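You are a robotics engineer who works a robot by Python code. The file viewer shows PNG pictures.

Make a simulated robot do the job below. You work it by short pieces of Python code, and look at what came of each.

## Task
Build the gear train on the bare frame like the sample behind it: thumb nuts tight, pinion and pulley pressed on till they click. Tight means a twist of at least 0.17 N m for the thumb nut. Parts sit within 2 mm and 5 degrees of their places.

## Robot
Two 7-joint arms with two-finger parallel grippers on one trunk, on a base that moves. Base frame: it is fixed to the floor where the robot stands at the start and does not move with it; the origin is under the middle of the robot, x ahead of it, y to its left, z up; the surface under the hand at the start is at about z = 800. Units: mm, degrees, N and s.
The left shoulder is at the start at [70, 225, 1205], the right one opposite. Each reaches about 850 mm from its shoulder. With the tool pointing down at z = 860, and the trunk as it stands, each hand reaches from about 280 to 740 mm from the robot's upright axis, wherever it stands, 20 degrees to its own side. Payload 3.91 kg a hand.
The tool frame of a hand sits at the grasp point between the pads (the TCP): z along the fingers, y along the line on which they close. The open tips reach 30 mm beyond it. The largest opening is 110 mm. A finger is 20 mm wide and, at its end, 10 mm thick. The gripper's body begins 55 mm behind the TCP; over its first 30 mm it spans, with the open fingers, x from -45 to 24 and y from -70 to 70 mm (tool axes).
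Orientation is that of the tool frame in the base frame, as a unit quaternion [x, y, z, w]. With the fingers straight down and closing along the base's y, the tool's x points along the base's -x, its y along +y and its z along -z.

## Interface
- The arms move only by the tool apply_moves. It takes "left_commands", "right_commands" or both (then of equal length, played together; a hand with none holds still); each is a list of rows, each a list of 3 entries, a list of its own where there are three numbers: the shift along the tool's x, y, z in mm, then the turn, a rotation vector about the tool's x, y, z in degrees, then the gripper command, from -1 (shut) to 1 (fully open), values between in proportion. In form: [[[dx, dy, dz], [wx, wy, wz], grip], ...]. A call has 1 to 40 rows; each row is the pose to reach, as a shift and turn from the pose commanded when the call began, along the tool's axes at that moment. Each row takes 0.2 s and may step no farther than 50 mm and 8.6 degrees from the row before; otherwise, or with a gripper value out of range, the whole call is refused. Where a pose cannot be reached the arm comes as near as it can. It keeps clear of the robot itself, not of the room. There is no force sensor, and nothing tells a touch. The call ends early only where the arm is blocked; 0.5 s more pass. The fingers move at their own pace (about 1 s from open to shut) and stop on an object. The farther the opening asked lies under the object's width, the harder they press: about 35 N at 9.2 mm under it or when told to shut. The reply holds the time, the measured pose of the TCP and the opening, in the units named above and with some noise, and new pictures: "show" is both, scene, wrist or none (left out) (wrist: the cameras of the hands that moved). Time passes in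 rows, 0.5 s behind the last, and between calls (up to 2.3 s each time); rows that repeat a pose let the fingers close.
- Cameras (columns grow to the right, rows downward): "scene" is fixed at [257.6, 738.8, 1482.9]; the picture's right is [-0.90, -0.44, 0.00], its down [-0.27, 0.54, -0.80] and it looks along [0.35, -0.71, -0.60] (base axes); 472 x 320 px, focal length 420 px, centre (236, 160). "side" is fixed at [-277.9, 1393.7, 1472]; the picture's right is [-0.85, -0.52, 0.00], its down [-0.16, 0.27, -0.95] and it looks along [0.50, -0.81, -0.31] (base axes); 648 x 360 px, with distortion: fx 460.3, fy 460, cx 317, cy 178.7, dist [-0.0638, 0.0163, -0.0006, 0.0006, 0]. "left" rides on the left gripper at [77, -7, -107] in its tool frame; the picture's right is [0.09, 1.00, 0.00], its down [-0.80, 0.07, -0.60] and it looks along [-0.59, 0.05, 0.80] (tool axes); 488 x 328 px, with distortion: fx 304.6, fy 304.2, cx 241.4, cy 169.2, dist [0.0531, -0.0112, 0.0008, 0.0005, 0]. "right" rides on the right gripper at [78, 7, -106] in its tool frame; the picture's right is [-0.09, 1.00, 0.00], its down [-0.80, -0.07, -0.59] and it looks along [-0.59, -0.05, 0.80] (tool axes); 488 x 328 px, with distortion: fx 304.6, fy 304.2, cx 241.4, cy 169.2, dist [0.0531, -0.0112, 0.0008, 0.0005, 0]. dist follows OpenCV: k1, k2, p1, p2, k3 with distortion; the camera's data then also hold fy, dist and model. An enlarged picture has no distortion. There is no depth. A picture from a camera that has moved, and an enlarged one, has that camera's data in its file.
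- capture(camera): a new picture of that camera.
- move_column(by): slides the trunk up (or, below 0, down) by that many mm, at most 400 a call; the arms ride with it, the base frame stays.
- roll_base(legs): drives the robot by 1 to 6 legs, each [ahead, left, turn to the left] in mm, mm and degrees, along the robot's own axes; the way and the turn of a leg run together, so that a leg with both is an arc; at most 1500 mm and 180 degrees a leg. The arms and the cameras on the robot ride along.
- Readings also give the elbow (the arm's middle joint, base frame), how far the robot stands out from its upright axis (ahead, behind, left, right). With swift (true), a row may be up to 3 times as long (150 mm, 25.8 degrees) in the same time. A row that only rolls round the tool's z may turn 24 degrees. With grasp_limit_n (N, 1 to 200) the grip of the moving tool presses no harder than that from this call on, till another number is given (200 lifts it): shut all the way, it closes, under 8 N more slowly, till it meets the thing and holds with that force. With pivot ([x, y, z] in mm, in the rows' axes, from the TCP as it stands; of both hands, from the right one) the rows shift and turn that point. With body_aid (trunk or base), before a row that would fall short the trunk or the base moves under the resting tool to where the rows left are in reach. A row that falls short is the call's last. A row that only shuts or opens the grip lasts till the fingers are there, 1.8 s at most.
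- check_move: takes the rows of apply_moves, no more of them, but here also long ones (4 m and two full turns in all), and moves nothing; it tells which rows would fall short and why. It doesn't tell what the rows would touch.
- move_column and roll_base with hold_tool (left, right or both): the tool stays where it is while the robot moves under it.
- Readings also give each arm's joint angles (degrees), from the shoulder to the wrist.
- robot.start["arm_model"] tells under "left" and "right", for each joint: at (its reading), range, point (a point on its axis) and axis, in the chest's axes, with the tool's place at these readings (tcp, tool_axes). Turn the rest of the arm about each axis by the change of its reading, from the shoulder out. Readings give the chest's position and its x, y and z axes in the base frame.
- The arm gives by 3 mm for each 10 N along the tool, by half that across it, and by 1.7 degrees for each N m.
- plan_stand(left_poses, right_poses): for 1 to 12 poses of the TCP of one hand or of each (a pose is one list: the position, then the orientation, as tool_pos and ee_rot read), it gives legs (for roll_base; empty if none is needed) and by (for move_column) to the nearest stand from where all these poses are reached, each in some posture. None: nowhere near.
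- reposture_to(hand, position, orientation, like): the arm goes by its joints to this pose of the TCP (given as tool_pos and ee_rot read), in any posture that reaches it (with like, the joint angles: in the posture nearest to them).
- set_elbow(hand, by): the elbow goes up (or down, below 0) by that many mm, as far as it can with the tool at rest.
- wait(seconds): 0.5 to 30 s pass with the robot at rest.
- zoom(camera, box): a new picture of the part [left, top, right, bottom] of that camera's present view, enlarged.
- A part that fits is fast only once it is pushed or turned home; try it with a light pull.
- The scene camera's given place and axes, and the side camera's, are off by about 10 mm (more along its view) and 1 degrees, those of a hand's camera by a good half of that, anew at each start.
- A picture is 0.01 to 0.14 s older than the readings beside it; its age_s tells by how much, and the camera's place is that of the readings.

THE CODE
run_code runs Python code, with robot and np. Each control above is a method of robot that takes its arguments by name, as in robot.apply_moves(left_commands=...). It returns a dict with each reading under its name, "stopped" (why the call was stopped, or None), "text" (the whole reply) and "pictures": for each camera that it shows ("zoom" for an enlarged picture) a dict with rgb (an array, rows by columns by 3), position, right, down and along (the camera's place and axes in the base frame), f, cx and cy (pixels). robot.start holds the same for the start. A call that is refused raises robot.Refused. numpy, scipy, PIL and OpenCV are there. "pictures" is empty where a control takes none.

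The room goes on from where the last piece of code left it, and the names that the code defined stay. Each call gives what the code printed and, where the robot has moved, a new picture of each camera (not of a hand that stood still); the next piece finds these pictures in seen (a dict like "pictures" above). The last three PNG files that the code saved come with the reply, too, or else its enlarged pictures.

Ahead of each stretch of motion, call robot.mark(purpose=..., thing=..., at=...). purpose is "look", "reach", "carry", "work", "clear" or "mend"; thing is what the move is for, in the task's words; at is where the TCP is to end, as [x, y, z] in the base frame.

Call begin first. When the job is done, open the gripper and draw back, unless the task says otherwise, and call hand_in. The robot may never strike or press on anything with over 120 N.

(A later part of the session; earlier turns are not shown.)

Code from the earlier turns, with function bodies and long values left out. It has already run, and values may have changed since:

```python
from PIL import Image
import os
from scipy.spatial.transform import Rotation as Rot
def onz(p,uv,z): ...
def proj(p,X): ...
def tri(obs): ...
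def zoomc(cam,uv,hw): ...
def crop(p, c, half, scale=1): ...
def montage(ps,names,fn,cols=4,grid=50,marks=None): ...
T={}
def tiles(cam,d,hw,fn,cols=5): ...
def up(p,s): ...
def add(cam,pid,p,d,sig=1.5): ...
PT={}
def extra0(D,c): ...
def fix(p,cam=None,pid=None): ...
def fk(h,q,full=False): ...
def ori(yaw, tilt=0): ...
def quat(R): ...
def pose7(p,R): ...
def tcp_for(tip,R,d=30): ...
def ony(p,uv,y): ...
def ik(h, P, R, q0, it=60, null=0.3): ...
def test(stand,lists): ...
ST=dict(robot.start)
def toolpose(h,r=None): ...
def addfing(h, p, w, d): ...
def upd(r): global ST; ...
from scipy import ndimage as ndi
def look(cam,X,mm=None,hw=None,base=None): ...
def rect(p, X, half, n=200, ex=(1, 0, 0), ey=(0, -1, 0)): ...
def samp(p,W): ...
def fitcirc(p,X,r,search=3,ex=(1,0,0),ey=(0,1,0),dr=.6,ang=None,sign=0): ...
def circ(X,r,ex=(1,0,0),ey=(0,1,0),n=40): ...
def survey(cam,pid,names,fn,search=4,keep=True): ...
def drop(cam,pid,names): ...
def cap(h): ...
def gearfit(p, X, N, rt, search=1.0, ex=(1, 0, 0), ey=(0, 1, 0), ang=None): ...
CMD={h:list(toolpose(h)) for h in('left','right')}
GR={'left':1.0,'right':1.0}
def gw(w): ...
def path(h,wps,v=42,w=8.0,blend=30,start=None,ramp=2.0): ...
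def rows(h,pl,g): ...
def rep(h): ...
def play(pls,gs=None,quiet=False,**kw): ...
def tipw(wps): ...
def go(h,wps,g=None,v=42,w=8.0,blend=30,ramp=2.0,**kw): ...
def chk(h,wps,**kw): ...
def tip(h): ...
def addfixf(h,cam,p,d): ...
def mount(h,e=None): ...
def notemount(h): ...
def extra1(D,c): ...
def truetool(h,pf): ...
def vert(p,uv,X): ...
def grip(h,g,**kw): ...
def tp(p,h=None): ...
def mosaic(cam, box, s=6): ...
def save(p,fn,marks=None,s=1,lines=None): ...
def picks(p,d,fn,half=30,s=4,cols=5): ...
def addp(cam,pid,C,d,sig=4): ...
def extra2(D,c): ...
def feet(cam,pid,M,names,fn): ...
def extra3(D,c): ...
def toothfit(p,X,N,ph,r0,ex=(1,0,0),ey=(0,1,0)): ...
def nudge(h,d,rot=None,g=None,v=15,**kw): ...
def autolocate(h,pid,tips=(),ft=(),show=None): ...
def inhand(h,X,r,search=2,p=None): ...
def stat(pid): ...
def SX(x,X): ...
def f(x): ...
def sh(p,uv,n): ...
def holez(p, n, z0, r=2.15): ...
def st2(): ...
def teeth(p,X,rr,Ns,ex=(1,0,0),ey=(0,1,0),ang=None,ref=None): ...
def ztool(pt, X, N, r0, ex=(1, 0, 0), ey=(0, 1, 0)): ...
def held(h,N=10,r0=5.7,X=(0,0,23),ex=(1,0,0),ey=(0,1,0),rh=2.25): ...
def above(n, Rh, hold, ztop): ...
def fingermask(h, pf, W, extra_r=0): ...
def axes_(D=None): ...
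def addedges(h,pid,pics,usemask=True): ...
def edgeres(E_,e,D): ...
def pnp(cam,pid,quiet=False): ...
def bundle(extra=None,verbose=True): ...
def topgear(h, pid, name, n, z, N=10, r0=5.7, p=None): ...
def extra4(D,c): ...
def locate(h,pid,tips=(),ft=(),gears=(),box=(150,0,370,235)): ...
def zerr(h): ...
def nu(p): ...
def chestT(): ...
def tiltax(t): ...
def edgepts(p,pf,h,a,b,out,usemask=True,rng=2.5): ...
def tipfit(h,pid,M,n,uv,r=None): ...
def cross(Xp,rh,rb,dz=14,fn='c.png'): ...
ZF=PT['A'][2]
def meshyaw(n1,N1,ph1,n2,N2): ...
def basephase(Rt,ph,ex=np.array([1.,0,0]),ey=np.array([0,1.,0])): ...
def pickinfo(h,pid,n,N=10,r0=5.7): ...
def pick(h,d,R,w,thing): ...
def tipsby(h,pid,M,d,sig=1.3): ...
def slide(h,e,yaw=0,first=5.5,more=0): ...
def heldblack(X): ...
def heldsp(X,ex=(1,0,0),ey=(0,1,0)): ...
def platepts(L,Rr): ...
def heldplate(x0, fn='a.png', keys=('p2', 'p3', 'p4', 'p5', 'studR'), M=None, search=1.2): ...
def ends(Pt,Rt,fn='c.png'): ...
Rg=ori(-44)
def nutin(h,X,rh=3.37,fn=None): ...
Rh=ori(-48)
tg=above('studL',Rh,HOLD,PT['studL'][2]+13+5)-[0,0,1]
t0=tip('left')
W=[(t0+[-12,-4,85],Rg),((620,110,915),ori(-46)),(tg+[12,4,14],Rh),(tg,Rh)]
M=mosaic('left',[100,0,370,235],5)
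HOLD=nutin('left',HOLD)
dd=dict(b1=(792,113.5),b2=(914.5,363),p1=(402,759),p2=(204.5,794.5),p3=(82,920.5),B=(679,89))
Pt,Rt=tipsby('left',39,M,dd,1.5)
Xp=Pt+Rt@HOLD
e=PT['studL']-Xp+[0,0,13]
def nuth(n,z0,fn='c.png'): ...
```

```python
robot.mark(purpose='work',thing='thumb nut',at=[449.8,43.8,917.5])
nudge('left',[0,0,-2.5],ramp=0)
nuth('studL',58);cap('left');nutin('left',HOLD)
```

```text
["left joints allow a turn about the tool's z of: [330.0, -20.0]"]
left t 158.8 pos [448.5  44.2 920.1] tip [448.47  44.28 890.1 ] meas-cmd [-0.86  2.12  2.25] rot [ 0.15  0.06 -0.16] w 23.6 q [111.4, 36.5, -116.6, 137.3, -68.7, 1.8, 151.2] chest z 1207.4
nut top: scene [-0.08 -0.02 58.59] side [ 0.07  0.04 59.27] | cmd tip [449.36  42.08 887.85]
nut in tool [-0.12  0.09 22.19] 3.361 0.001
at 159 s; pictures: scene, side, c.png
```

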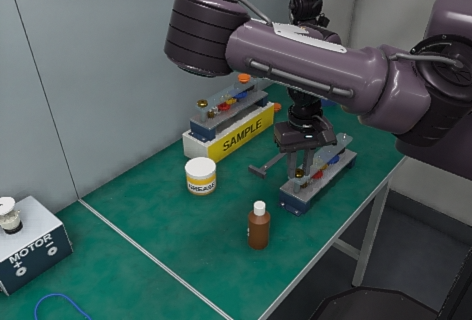

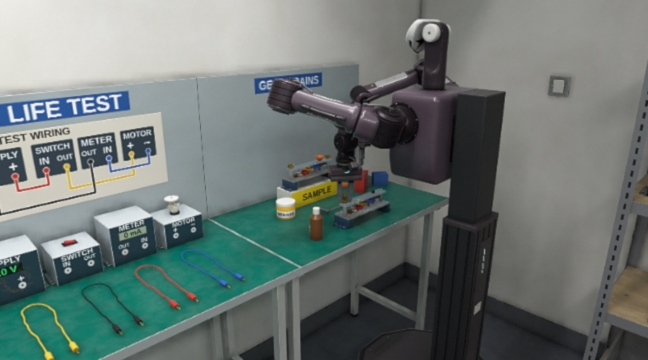

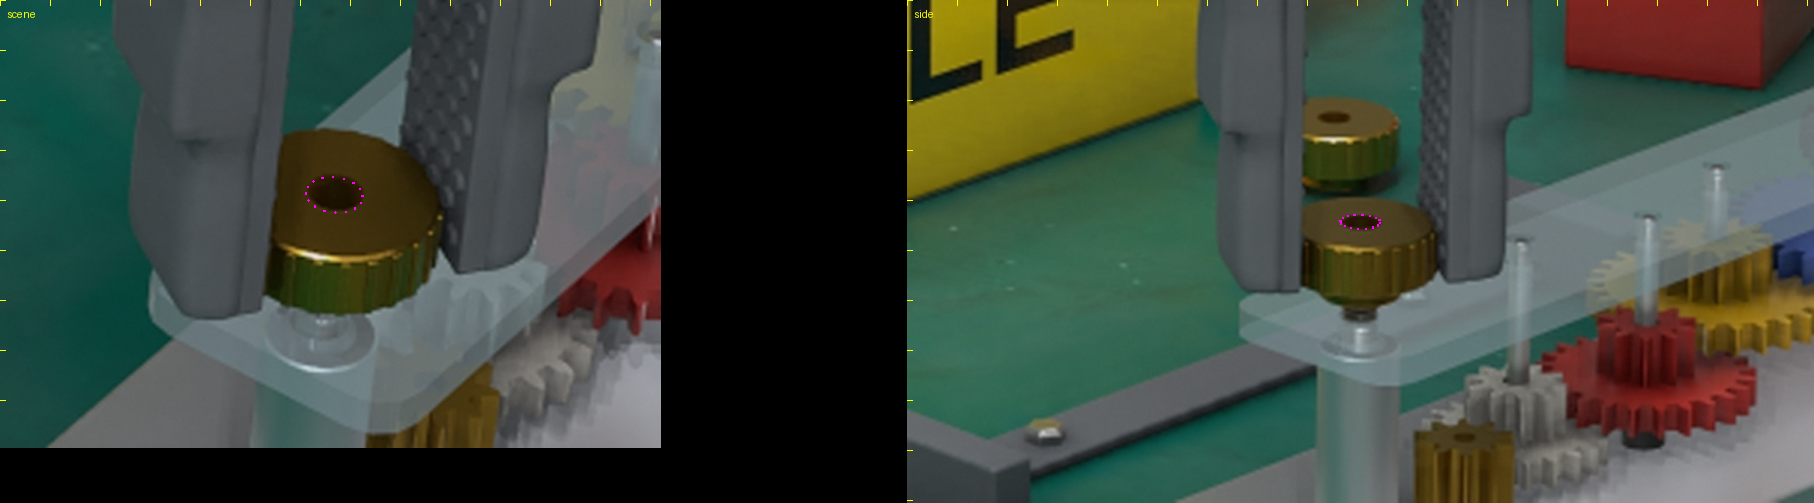

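```python
def roll(h,deg,g=None,step=23,dz=0,**kw):
    n=int(np.ceil(abs(deg)/step));g=GR[h] if g is None else g
    rw=[[[0,0,float(dz*(i+1)/n)],[0,0,float(deg*(i+1)/n)],float(g)] for i in range(n)]
    r=upd(robot.apply_moves(**{h+'_commands':rw},**kw));P,R=CMD[h]
    CMD[h]=[P+R[:,2]*dz,R@Rot.from_euler('z',deg,degrees=True).as_matrix()];GR[h]=g
    if r['stopped']:print('STOPPED',r['text'])
    print([l for l in r['text'].split('\n') if l.split(':')[0] not in robot.start]);rep(h);return r
r=roll('left',315)
nuth('studL',58);cap('left');nutin('left',HOLD)
```

```text
["left joints allow a turn about the tool's z of: [10.0, -340.0]"]
left t 162.0 pos [449.6  44.6 919. ] tip [449.66  44.72 889.  ] meas-cmd [0.24 2.52 1.15] rot [ 0.23 -0.12  0.25] w 23.6 q [123.2, 30.5, -128.0, 138.3, -56.8, 5.1, -161.0] chest z 1204.1
nut top: scene [ 1.33  0.39 56.52] side [-1.64 -0.88 61.92] | cmd tip [449.36  42.08 887.85]
nut in tool [-0.25  0.12 22.23] 3.36 0.001
at 162 s; pictures: scene, left, side, c.png
```

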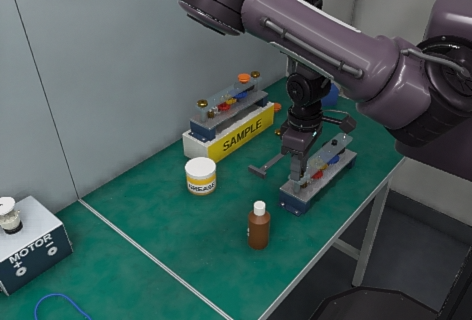

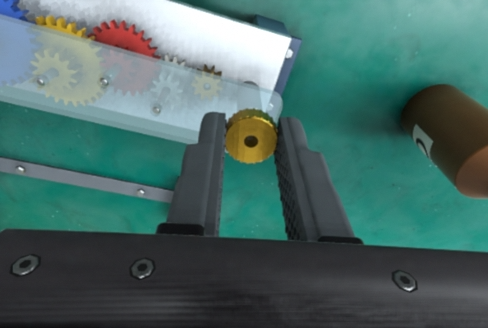

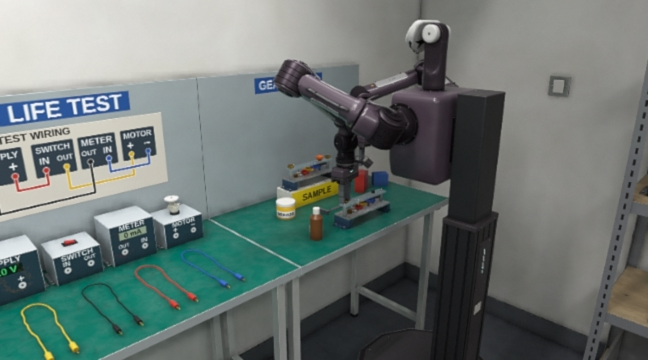

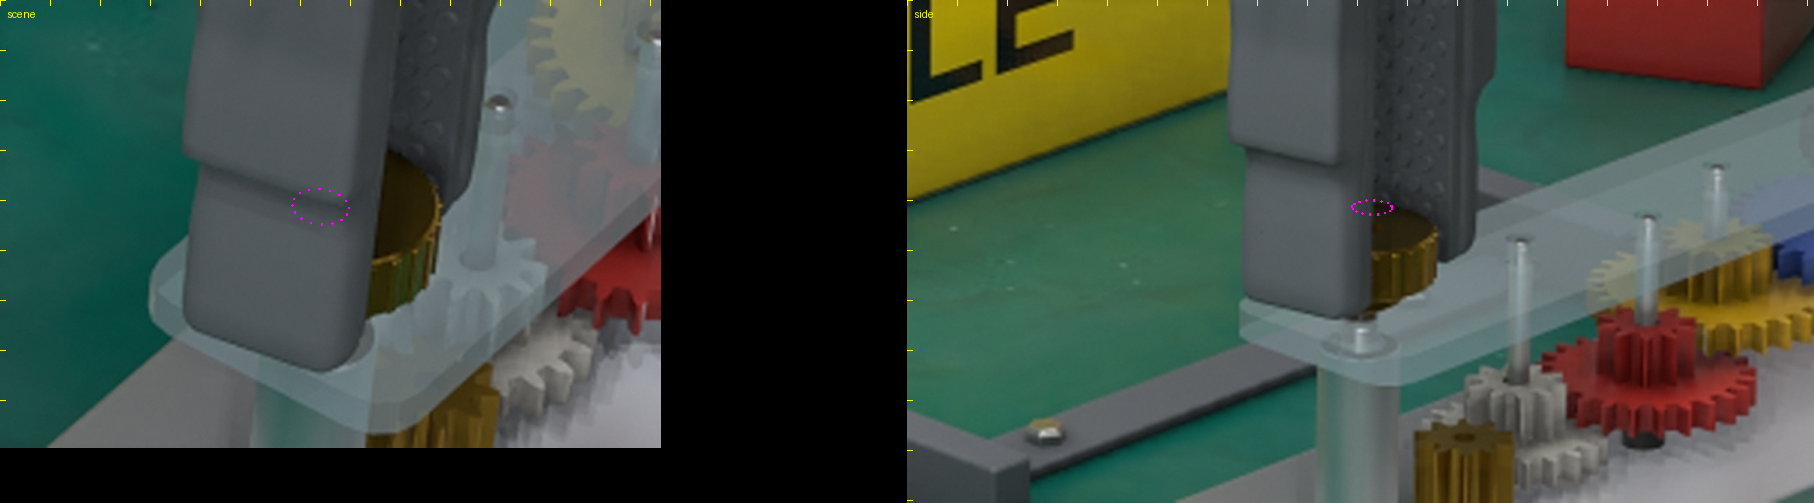

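```python
grip('left',gw(32),quiet=True)
r=roll('left',-322,step=24)
nuth('studL',58);cap('left');X=nutin('left',HOLD)
```

```text
["left joints allow a turn about the tool's z of: [10.0, -340.0]"]
["left joints allow a turn about the tool's z of: [340.0, -10.0]"]
left t 166.4 pos [448.5  43.1 920.3] tip [448.54  43.02 890.3 ] meas-cmd [-0.86  1.02  2.45] rot [-0.15 -0.07  0.04] w 31.7 q [106.9, 38.1, -112.0, 137.3, -72.6, 0.5, 157.8] chest z 1205.0
nut top: scene [-0.13 -0.04 58.19] side [ 0.01  0.01 58.42] | cmd tip [449.36  42.08 887.85]
nut in tool [ 0.25  1.63 22.07] 3.366 0.001
at 166 s; pictures: scene, left, side, c.png
```

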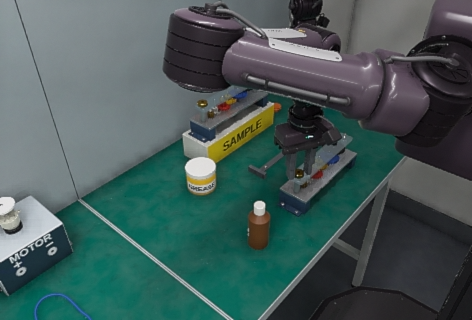

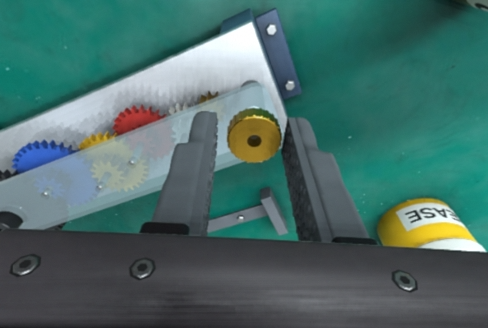

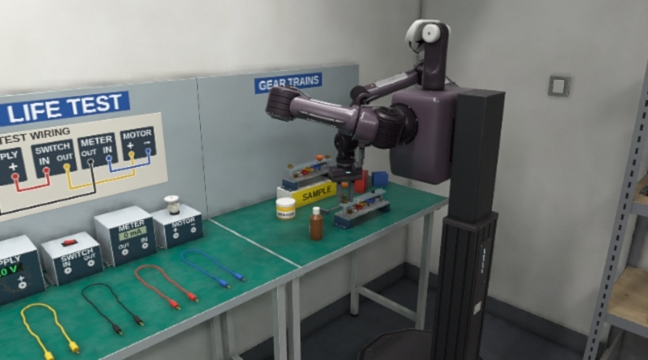

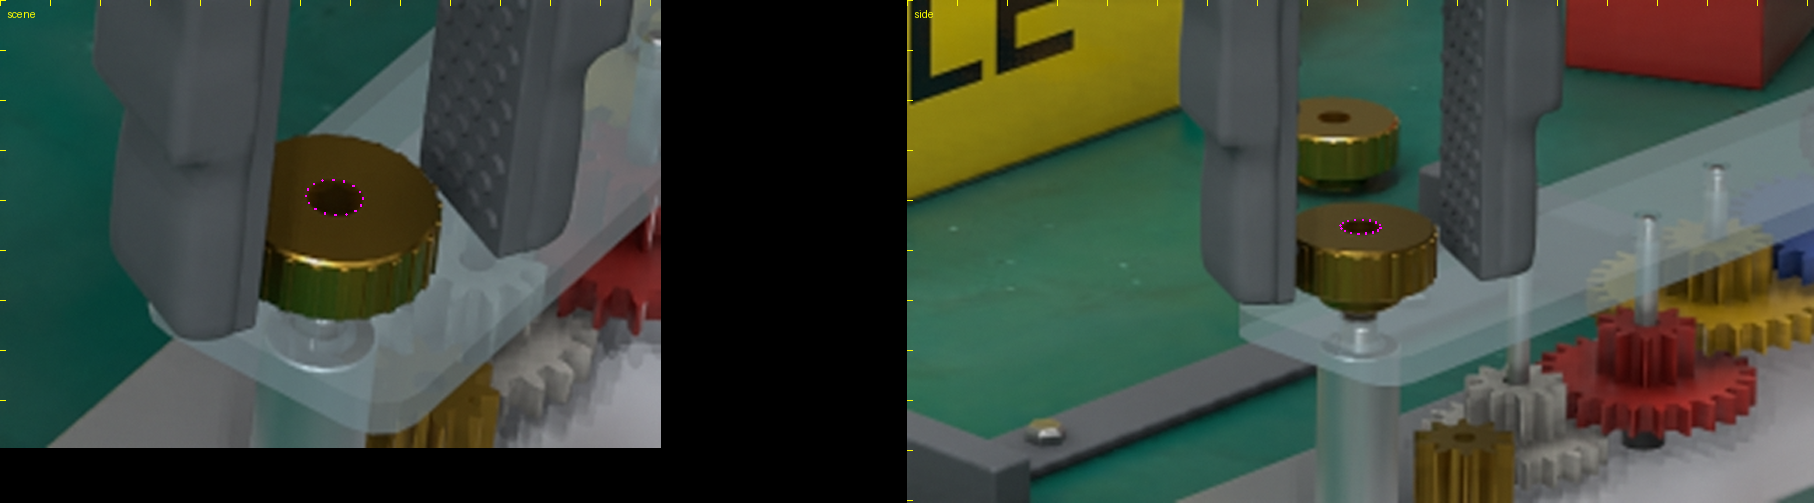

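```python
def regrip(h,X,zt=21.3):
    dd=CMD[h][1]@(X-[0,0,zt])
    P,R=CMD[h];play({h:[(P+dd,R),(P+dd,R)]},{h:[GR[h],-1]},quiet=True)
    if ST[h+'_gripper_width']>24.5: grip(h,-1,quiet=True)
def stroke(h,n,X,deg,back,z0):
    regrip(h,X);roll(h,deg);grip(h,gw(32),quiet=True);roll(h,-back,step=24)
    o=nuth(n,z0);cap(h);return nutin(h,np.array([0,0,22.])),o
X,o=stroke('left','studL',X,325,325,57.5)
X,o=stroke('left','studL',X,325,325,56.6)
```

```text
["left joints allow a turn about the tool's z of: [330.0, -10.0]"]
["left joints allow a turn about the tool's z of: [10.0, -340.0]"]
left t 171.5 pos [450.   44.3 917.8] tip [449.95  44.42 887.8 ] meas-cmd [-0.25  0.83  0.72] rot [ 0.23  0.1  -0.07] w 23.3 q [123.7, 30.0, -129.2, 138.2, -55.5, 5.0, -164.3] chest z 1205.1
["left joints allow a turn about the tool's z of: [10.0, -340.0]"]
["left joints allow a turn about the tool's z of: [330.0, -10.0]"]
left t 175.6 pos [450.9  43.9 919. ] tip [450.84  43.92 889.  ] meas-cmd [0.65 0.43 1.92] rot [0.04 0.11 0.14] w 32.2 q [108.2, 38.2, -113.1, 137.1, -71.6, 1.3, 157.5] chest z 1202.7
nut top: scene [-0.17 -0.05 57.19] side [ 0.04  0.02 57.53] | cmd tip [450.25  43.47 887.08]
nut in tool [ 0.97  0.17 21.93] 3.373 0.001
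["left joints allow a turn about the tool's z of: [330.0, -10.0]"]
["left joints allow a turn about the tool's z of: [10.0, -340.0]"]
left t 180.1 pos [449.6  44.3 916.5] tip [449.48  44.31 886.5 ] meas-cmd [-0.03  0.06  0.04] rot [ 0.01  0.23 -0.19] w 23.6 q [124.6, 29.3, -130.6, 138.3, -53.9, 4.9, -164.3] chest z 1207.3
["left joints allow a turn about the tool's z of: [10.0, -340.0]"]
["left joints allow a turn about the tool's z of: [330.0, -10.0]"]
left t 185.2 pos [448.3  44.6 916.9] tip [448.24  44.62 886.9 ] meas-cmd [-1.33  0.36  0.44] rot [0.04 0.11 0.14] w 32.5 q [105.4, 39.0, -110.6, 137.4, -73.9, 0.2, 157.4] chest z 1203.8
nut top: scene [-0.21 -0.06 56.27] side [ 0.03  0.01 56.57] | cmd tip [449.63  44.24 886.46]
nut in tool [-1.38  0.72 21.93] 3.372 0.003
at 185 s; pictures: scene, side, c.png
```

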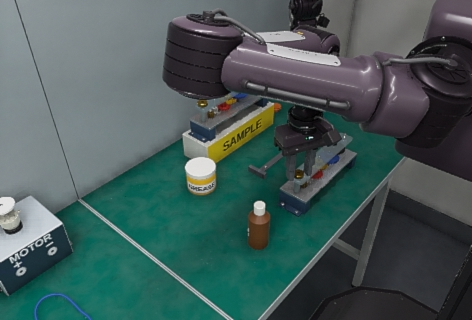

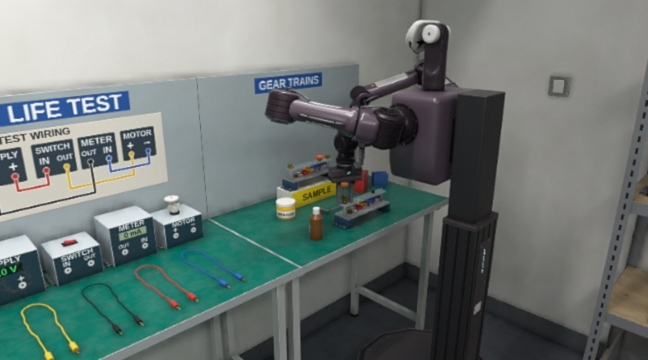

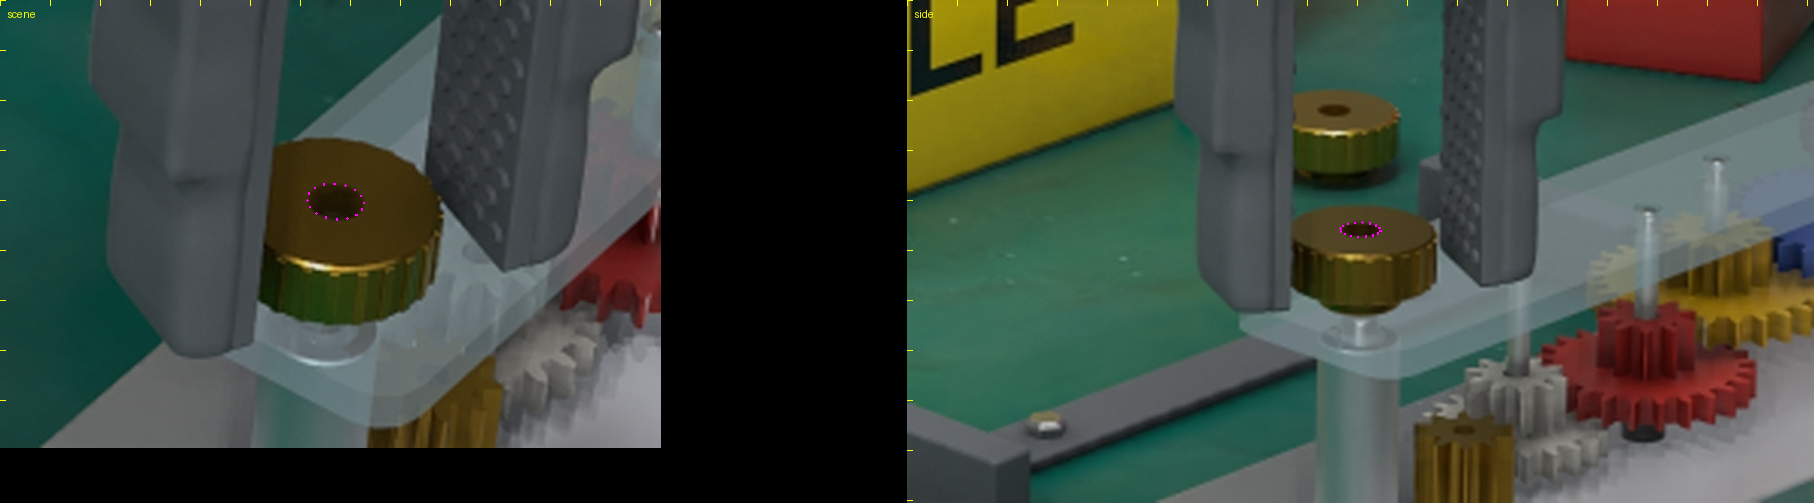

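```python
def knurl(h,X):
    cap(h);p=zoomc(h,proj(tp(seen[h],h),X)[0],52);pt=tp(p,h);Xc,r,q=fitcirc(pt,X,3.37,1.5)
    th=np.radians(np.arange(-45,45,.25));D=np.c_[np.cos(th),np.sin(th),0*th]
    v=samp(pt,Xc+[0,0,.9]+12.6*D).mean(1);v=v-ndi.uniform_filter1d(v,60);z=(v*np.hanning(len(v))*np.exp(24j*th)).mean()
    ph=np.degrees(np.angle(z))/24;print('knurl phase %.2f (amp %.1f)'%(ph,abs(z)),'centre',Xc);return pt,ph
regrip('left',X);k0,_=knurl('left',np.array([0,0,21.3]))
roll('left',325);k1,_=knurl('left',np.array([0,0,21.3]))
montage([k0,k1],['before','after'],'a.png',2)
```

```text
["left joints allow a turn about the tool's z of: [330.0, -10.0]"]
knurl phase -0.27 (amp 13.1) centre [-0.29  0.1  21.3 ]
["left joints allow a turn about the tool's z of: [10.0, -340.0]"]
left t 189.6 pos [449.1  43.5 915.9] tip [449.04  43.5  885.9 ] meas-cmd [-2.04 -0.37  0.07] rot [ 0.01  0.11 -0.19] w 23.6 q [121.8, 31.2, -127.6, 138.1, -57.4, 4.2, -164.8] chest z 1204.5
knurl phase -0.02 (amp 6.8) centre [-0.3  0.1 21.3]
at 190 s; pictures: scene, left, side, a.png
```

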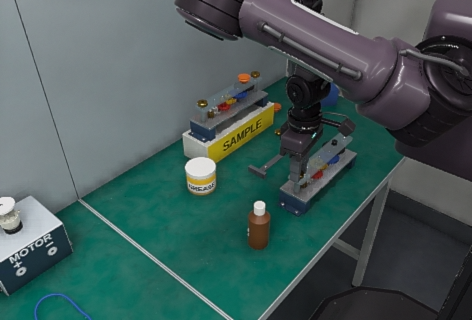

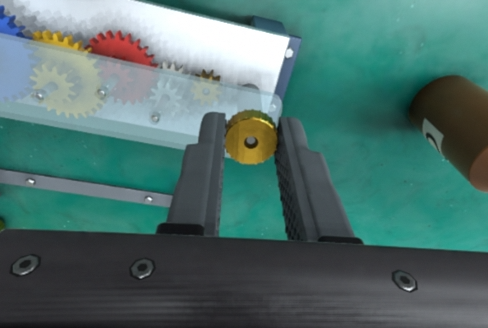

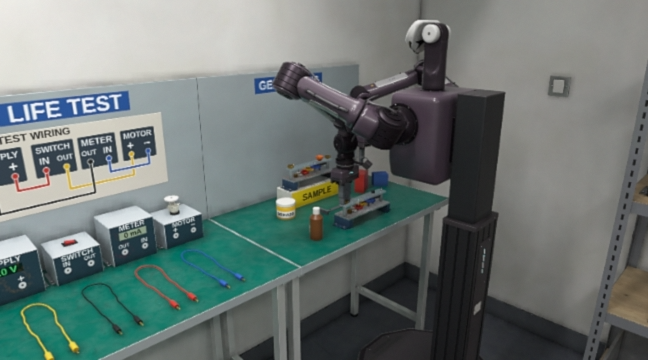

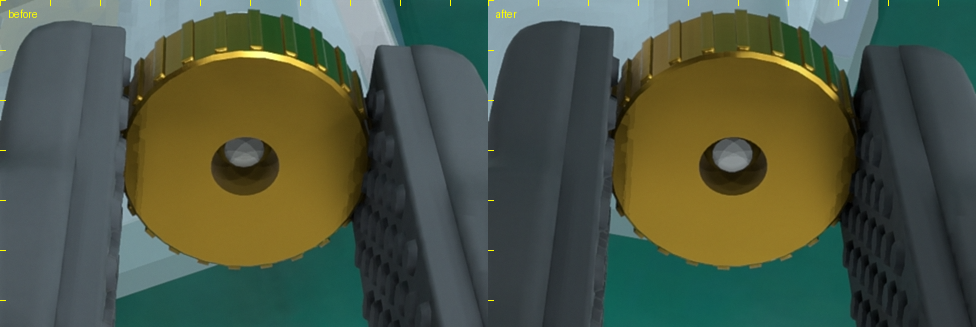

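```python
grip('left',gw(32),quiet=True);roll('left',-300,step=24)
nuth('studL',55.6);cap('left');X=nutin('left',np.array([0,0,22.]))
regrip('left',X);k0,p0_=knurl('left',np.array([0,0,21.3]));ks=[k0];tot=0
for stp in(110,55,55):
    roll('left',stp);k,p1_=knurl('left',np.array([0,0,21.3]));ks.append(k);tot+=stp
    sl=(p1_-p0_+7.5)%15-7.5;print('turned',tot,'slip mod 15',sl)
    if abs(sl)>1.2:break
montage(ks,range(len(ks)),'a.png',2)
```

```text
["left joints allow a turn about the tool's z of: [10.0, -340.0]"]
["left joints allow a turn about the tool's z of: [310.0, -40.0]"]
left t 193.6 pos [450.1  43.7 917.4] tip [450.18  43.72 887.4 ] meas-cmd [-1.04 -0.17  1.57] rot [ 0.03 -0.16  0.08] w 31.5 q [108.2, 38.0, -113.4, 137.4, -71.5, 0.8, 132.8] chest z 1204.0
nut top: scene [-0.2  -0.06 55.38] side [ 0.08  0.04 55.69] | cmd tip [451.14  43.87 885.83]
nut in tool [-0.46  0.09 22.76] 3.344 0.003
["left joints allow a turn about the tool's z of: [310.0, -40.0]"]
knurl phase -0.82 (amp 13.1) centre [ 0.09  0.09 21.3 ]
["left joints allow a turn about the tool's z of: [200.0, -150.0]"]
left t 196.0 pos [449.6  43.7 914.6] tip [449.42  43.75 884.6 ] meas-cmd [-1.82  0.21  0.24] rot [ 0.1   0.35 -0.45] w 23.5 q [113.7, 35.6, -119.5, 137.4, -65.9, 2.5, 22.9] chest z 1203.6
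knurl phase -1.99 (amp 3.1) centre [ 0.04  0.1  21.3 ]
turned 110 slip mod 15 -1.1699932671542612
["left joints allow a turn about the tool's z of: [140.0, -200.0]"]
left t 197.0 pos [450.   44.1 914.7] tip [449.87  44.1  884.7 ] meas-cmd [-1.42  0.61  0.34] rot [-0.    0.26  0.18] w 23.5 q [116.7, 33.8, -123.4, 137.3, -62.2, 2.6, -31.1] chest z 1206.9
knurl phase 3.26 (amp 3.7) centre [-0.67  0.14 21.3 ]
turned 165 slip mod 15 4.080093933433872
at 197 s; pictures: scene, left, side, c.png, a.png
```

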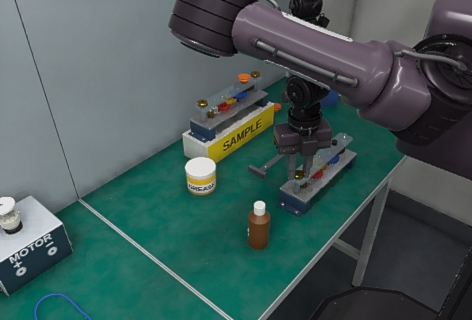

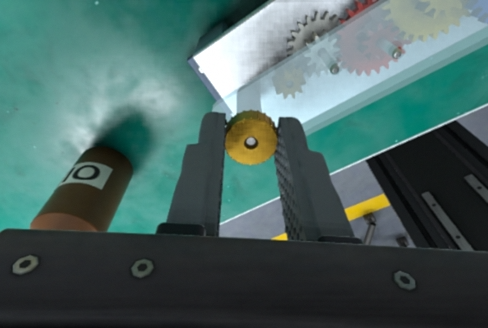

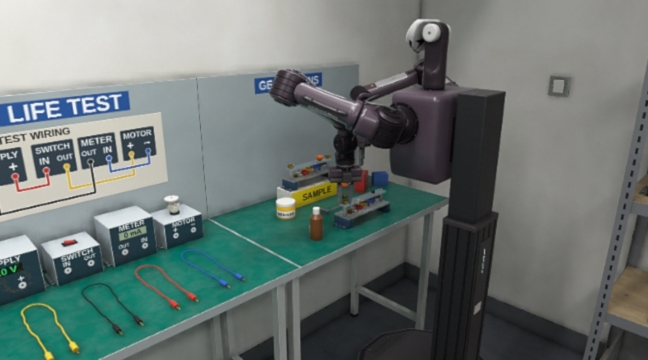

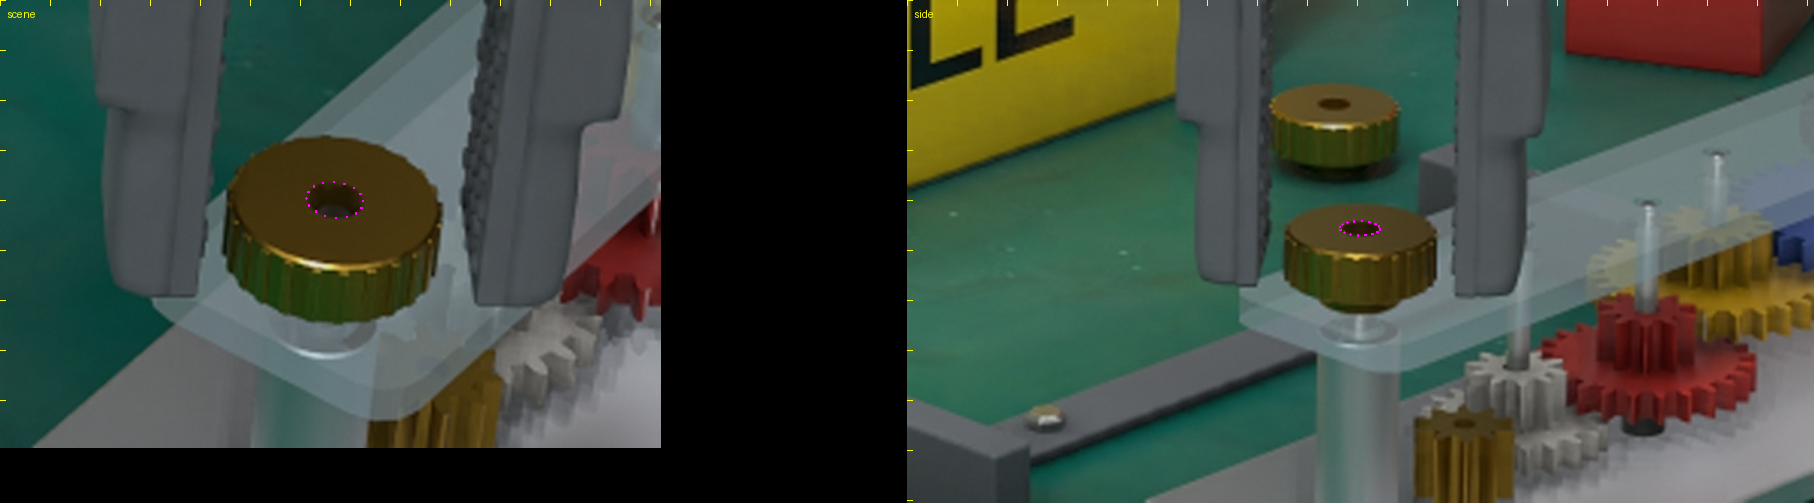

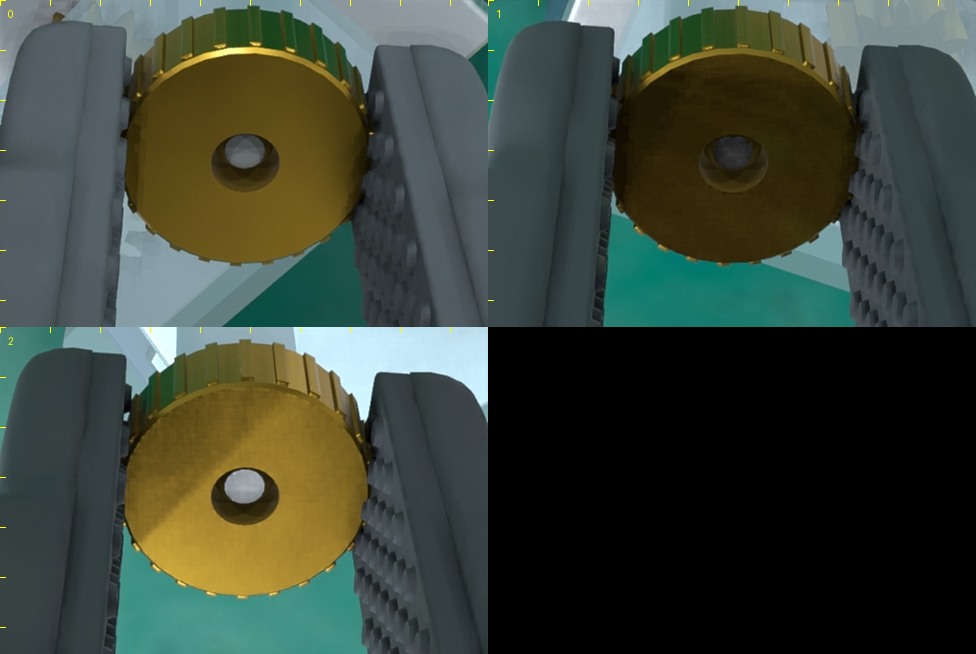

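```python
def ribphase(p,X):
    # phase of the ribs on the far rim, in the frame of p
    th=np.radians(np.arange(135,225,.25));D=np.c_[np.cos(th),np.sin(th),0*th]
    v=samp(p,np.array(X)+[0,0,.7]+12.72*D);v=v[:,0]-v[:,1]*.6-v[:,2]*.4;v=v-ndi.uniform_filter1d(v,60);z=(v*np.hanning(len(v))*np.exp(24j*th)).mean()
    return round(np.degrees(np.angle(z))/24,2),round(abs(z),1)
print([ribphase(k,fitcirc(k,np.array([0,0,21.3]),3.37,1.5)[0]) for k in ks])
roll('left',20);k3,_=knurl('left',np.array([0,0,21.3]));print(ribphase(k3,fitcirc(k3,np.array([0,0,21.3]),3.37,1.5)[0]))
Ma=mosaic('left',[170,0,488,230],3);qa=ST['left_joint angles'];Ra=toolpose('left')[1]
grip('left',gw(33));cap('left');Mb=mosaic('left',[170,0,488,230],3)
print(np.degrees(Rot.from_matrix(toolpose('left')[1]@Ra.T).as_rotvec()))
montage([Ma,Mb],['twisting','open'],'a.png',2)
```

```text
[(np.float64(-0.98), np.float64(5.6)), (np.float64(-0.82), np.float64(14.5)), (np.float64(-4.35), np.float64(14.1))]
["left joints allow a turn about the tool's z of: [120.0, -220.0]"]
left t 197.5 pos [450.4  43.3 915. ] tip [450.32  43.29 885.  ] meas-cmd [-1.02 -0.19  0.64] rot [-0.03  0.16  0.63] w 23.9 q [117.4, 33.3, -124.0, 137.4, -61.3, 2.7, -50.4] chest z 1206.8
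knurl phase -0.85 (amp 0.3) centre [-1.44 -1.44 21.3 ]
(np.float64(-6.25), np.float64(1.3))
["left joints allow a turn about the tool's z of: [120.0, -220.0]"]
left t 198.3 pos [450.   43.2 916.5] tip [449.92  43.19 886.5 ] meas-cmd [-1.42 -0.29  2.14] rot [-0.03  0.16 -0.04] w 32.7 q [117.5, 33.3, -123.9, 137.4, -61.4, 2.9, -51.0] chest z 1207.1
[-0.   -0.   -0.67]
at 198 s; pictures: scene, left, side, a.png
```

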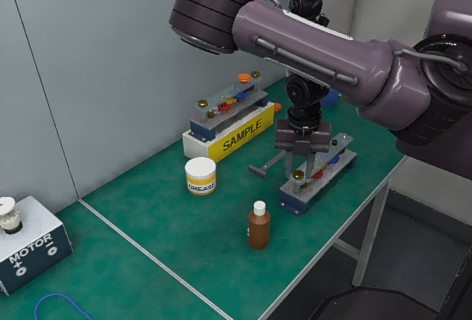

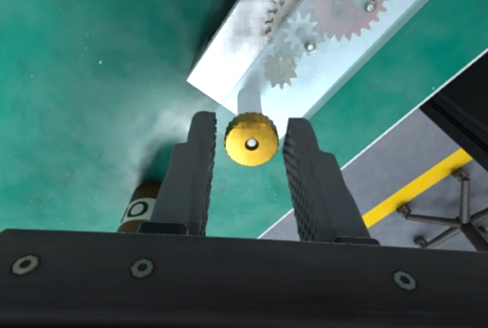

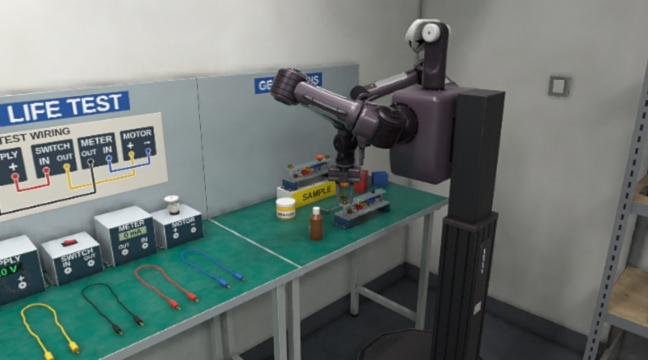

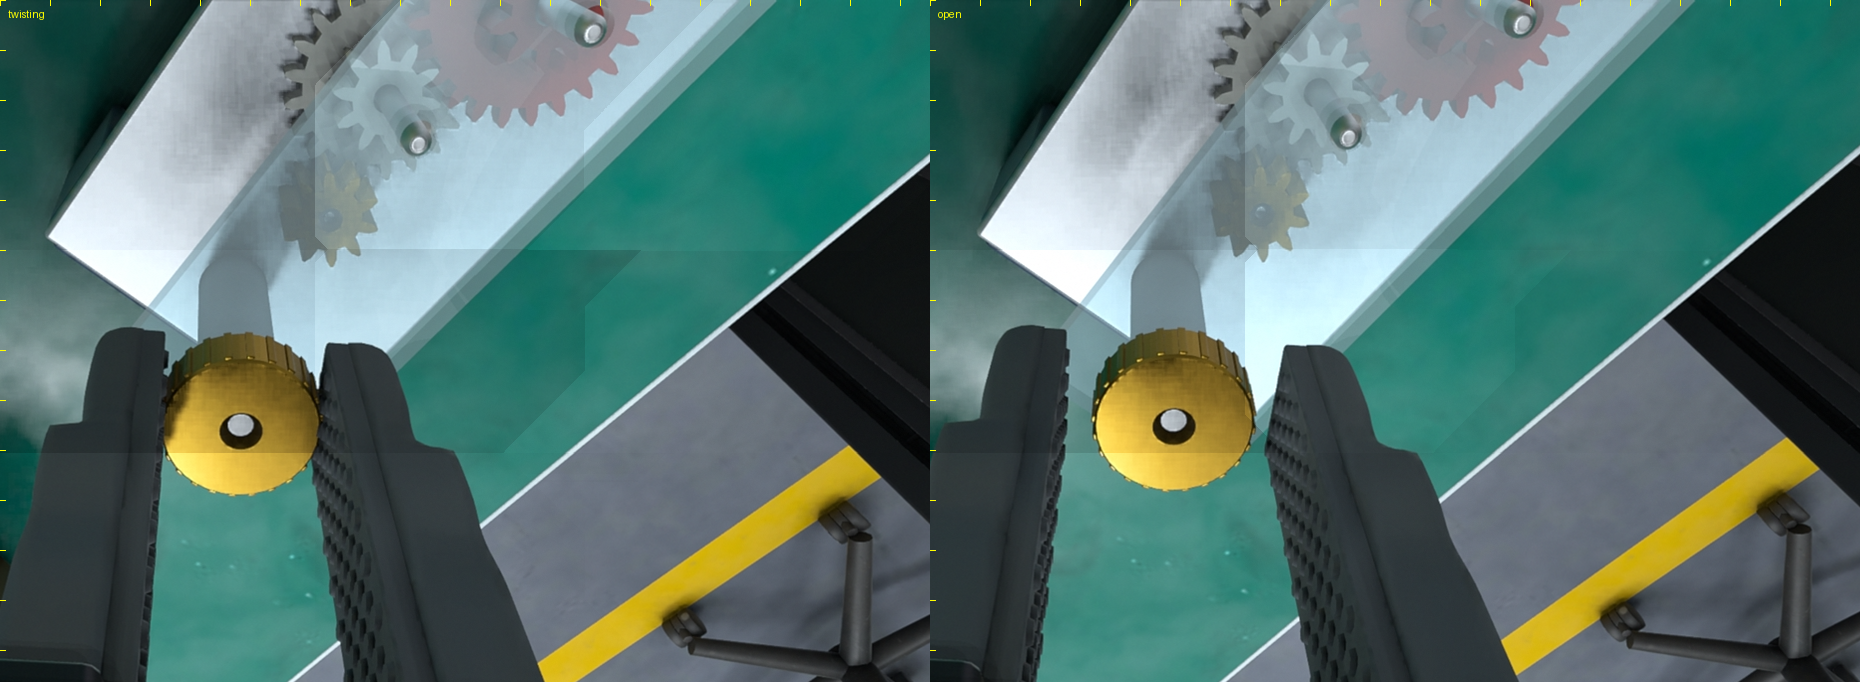

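```python
import inspect
print({k:np.round(v,1) for k,v in PT.items()})
print(tip('left'),tip('right'))
```

```text
{'A': array([487.5,  49.6, 838.7]), 'B': array([418.8,  66.7, 838.7]), 'C': array([ 361.7, -161.4,  838.7]), 'D': array([ 430.4, -178.5,  838.7]), 'big': array([ 542.6, -158.4,  819.4]), 'black': array([ 674.3, -433.6,  822.8]), 'blue': array([ 389.5, -341.2,  813.4]), 'nut1': array([812.1, 203.1, 811.9]), 'nut2': array([ 590.2, -205.8,  811.9]), 'p0': array([441.8,  20.1, 850.7]), 'p1': array([443.4,  -2.4, 881. ]), 'p2': array([429.8, -24. , 881. ]), 'p3': array([430.7, -52.4, 880.9]), 'p4': array([415.2, -81.7, 881. ]), 'p5': array([ 414. , -116. ,  880.9]), 'pinion': array([556.8, 219.9, 811.7]), 'plL': array([578.2,   1.6, 819.4]), 'plR': array([ 528. , -199.2,  819.4]), 'pulley': array([ 653.1, -328. ,  813.8]), 'red': array([ 722.8, -357.7,  813.4]), 'sp1': array([865.6, 169.4, 835.8]), 'sp2': array([734.9, 271. , 835.9]), 'studL': array([449.8,  43.9, 892. ]), 'studR': array([ 399.5, -156.9,  892. ]), 'white': array([777.7,  55.8, 813.4]), 'yellow': array([480.3, 278.8, 813.4]), 'f_left_6.6_1_-1': array([538. , 203.8, 861.5]), 'f_left_6.6_-1_-1': array([556.9, 200.1, 861.6]), 'fg': array([ 9.6,  0.7, 29.9]), 'b1': array([435.8,  71.5, 806.8]), 'b2': array([474.8,  61.7, 806.8]), 'h5': array([442.3,  18.6, 881. ]), 'p0_f': array([441.8,  20.1, 838.7]), 'p2_f': array([429.8, -24. , 838.7]), 'p3_f': array([430.7, -52.5, 838.7]), 'p4_f': array([415.2, -81.7, 838.7]), 'studL_f': array([449.8,  43.9, 838.7]), 'g0': array([441.7,  20.2, 852.5]), 'p5_f': array([ 414. , -116. ,  838.7]), 'studR_f': array([ 399.5, -156.9,  838.7]), 'g1': array([443.4,  -2.5, 854.7]), 'g2': array([429.8, -24. , 861.2]), 'g3': array([430.7, -52.5, 867.7]), 'g4': array([415.2,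 -81.7, 874.2]), 'hub': array([ 414. , -116. ,  890.4]), 'mid': array([424.6, -56.5, 892. ])}
[451.42  43.49 884.36] [ 575. -295.  925.]
at 198 s; pictures: none, as the robot has not moved
```

```python
for c in('scene','side','right'):
    cap(c);Image.fromarray(seen[c]['rgb']).resize((seen[c]['rgb'].shape[1]*2,seen[c]['rgb'].shape[0]*2),Image.LANCZOS).save(c+'.png')
```

```text
at 198 s; pictures: scene.png, side.png, right.png
```

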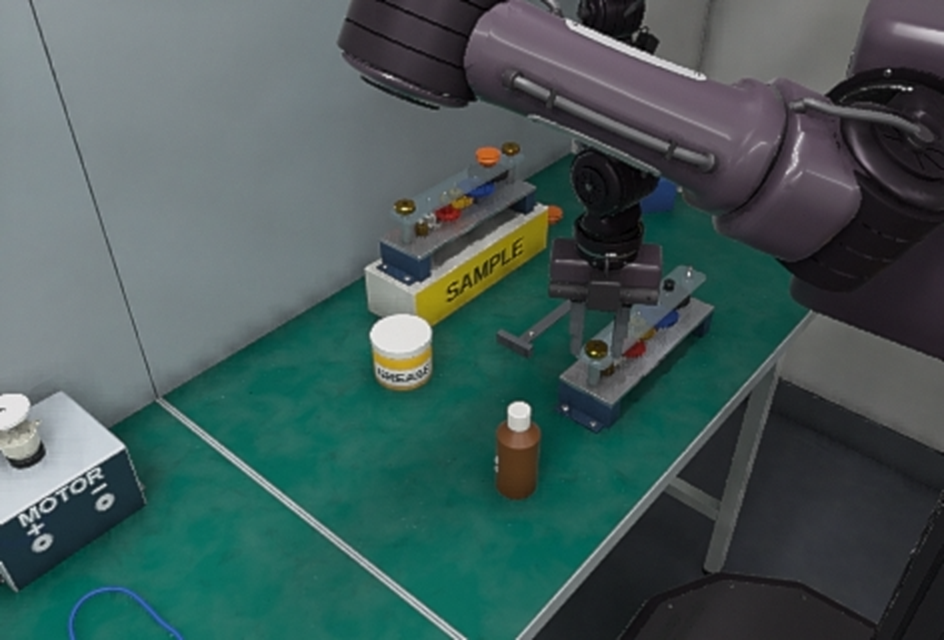

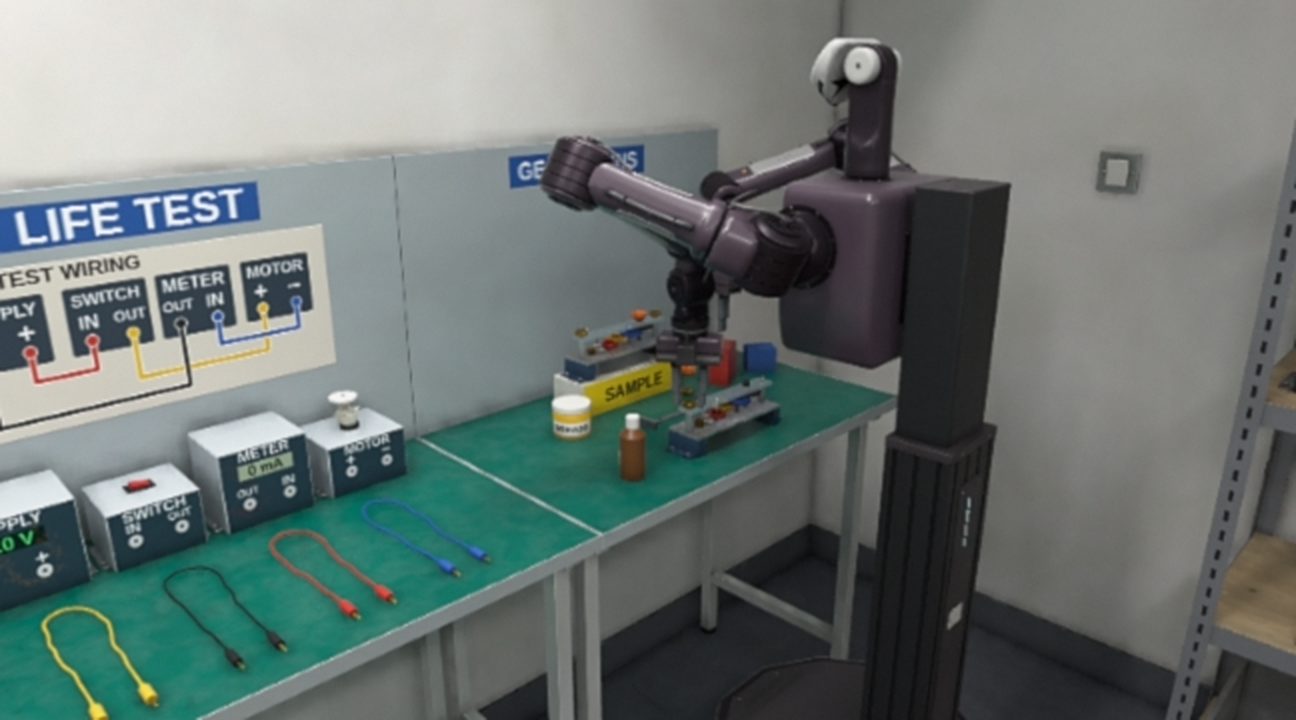

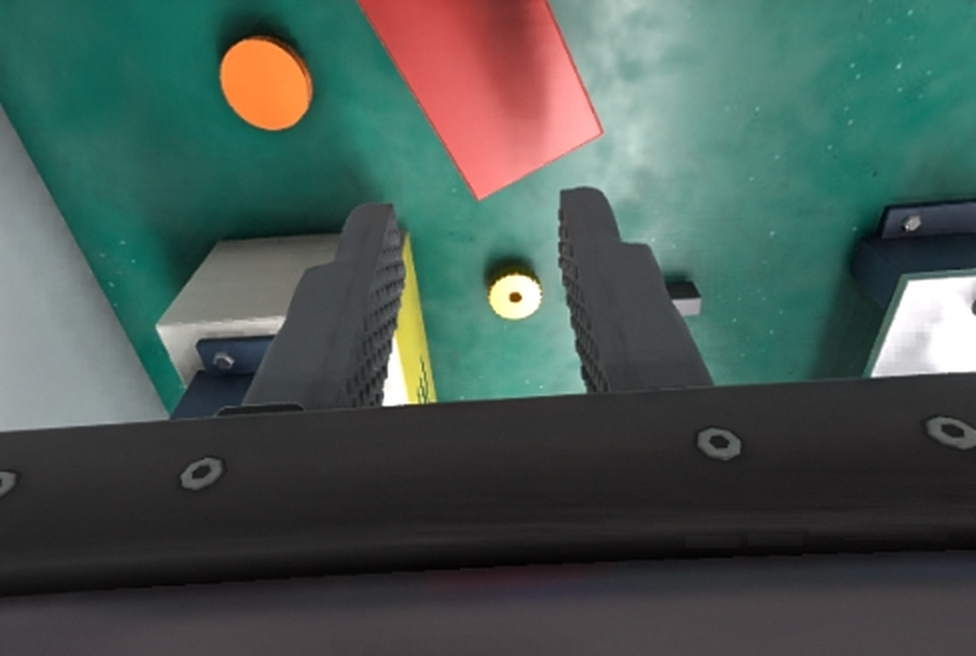

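```python
t0=tip('left');R=CMD['left'][1]
wp=[(t0+[0,0,55],R),(np.array([600,220,965.]),ori(-185))]
chk('left',wp)
robot.mark(purpose='clear',thing='thumb nut',at=[600,220,995])
go('left',wp,blend=25)
print(ST['left_joints'] if 'left_joints' in ST else [k for k in ST])
```

```text
12 every row is in reach
["left joints allow a turn about the tool's z of: [130.0, -210.0]"]
left t 201.9 pos [599.9 219.9 997. ] tip [599.77 219.79 967.  ] meas-cmd [-0.1 -0.1  2. ] rot [-0.22  0.24 -0.16] w 32.7 q [135.5, 65.6, -133.0, 116.4, -81.7, 15.4, -37.9] chest z 1206.1
['stopped', 'text', 't', 'left_tool_pos', 'left_ee_rot', 'left_gripper_width', 'left_joint angles', 'left_elbow', 'right_tool_pos', 'right_ee_rot', 'right_gripper_width', 'right_joint angles', 'right_elbow', 'trunk travel left (down, up)', 'robot x, y, heading', 'stands out', 'chest position', 'chest axes', 'pictures', 'arm_model', "left joints allow a turn about the tool's z of", "right joints allow a turn about the tool's z of"]
at 202 s; pictures: scene, left, side
```

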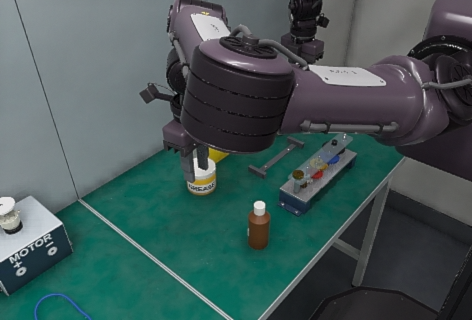

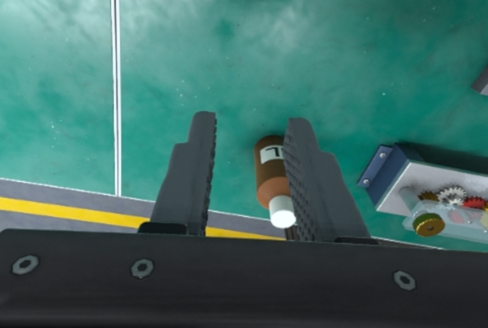

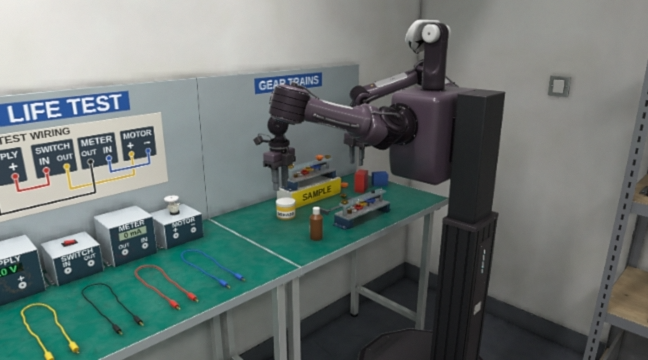

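```python
p=look('scene',PT['studR'],hw=50);save(fix(p),'a.png',marks=[PT['studR'],PT['hub']],s=2)
cap('right');M=mosaic('right',[60,0,380,215],3);Mf=fix(M,'right');save(Mf,'b.png',marks=[PT['nut2'],PT['pulley']])
print(ST['left_elbow'],ST['stands out'],ST['chest position'],ST['right_joint angles'])
for y in(-14,0,20,76):
    print(y);chk('right',[(np.r_[PT['nut2'][:2],905],ori(y)),(np.r_[PT['nut2'][:2],804],ori(y))])
```

```text
[400.7, 428.9, 1296.0] [557.0, 265.0, 571.0, 459.0] [130.5, -13.0, 1206.1] [116.5, 34.4, -123.8, 99.5, -68.7, 18.2, 63.9]
-14
16 every row is in reach
0
14 every row is in reach
20
12 every row is in reach
76
7 every row is in reach
at 202 s; pictures: scene, side, a.png, b.png
```

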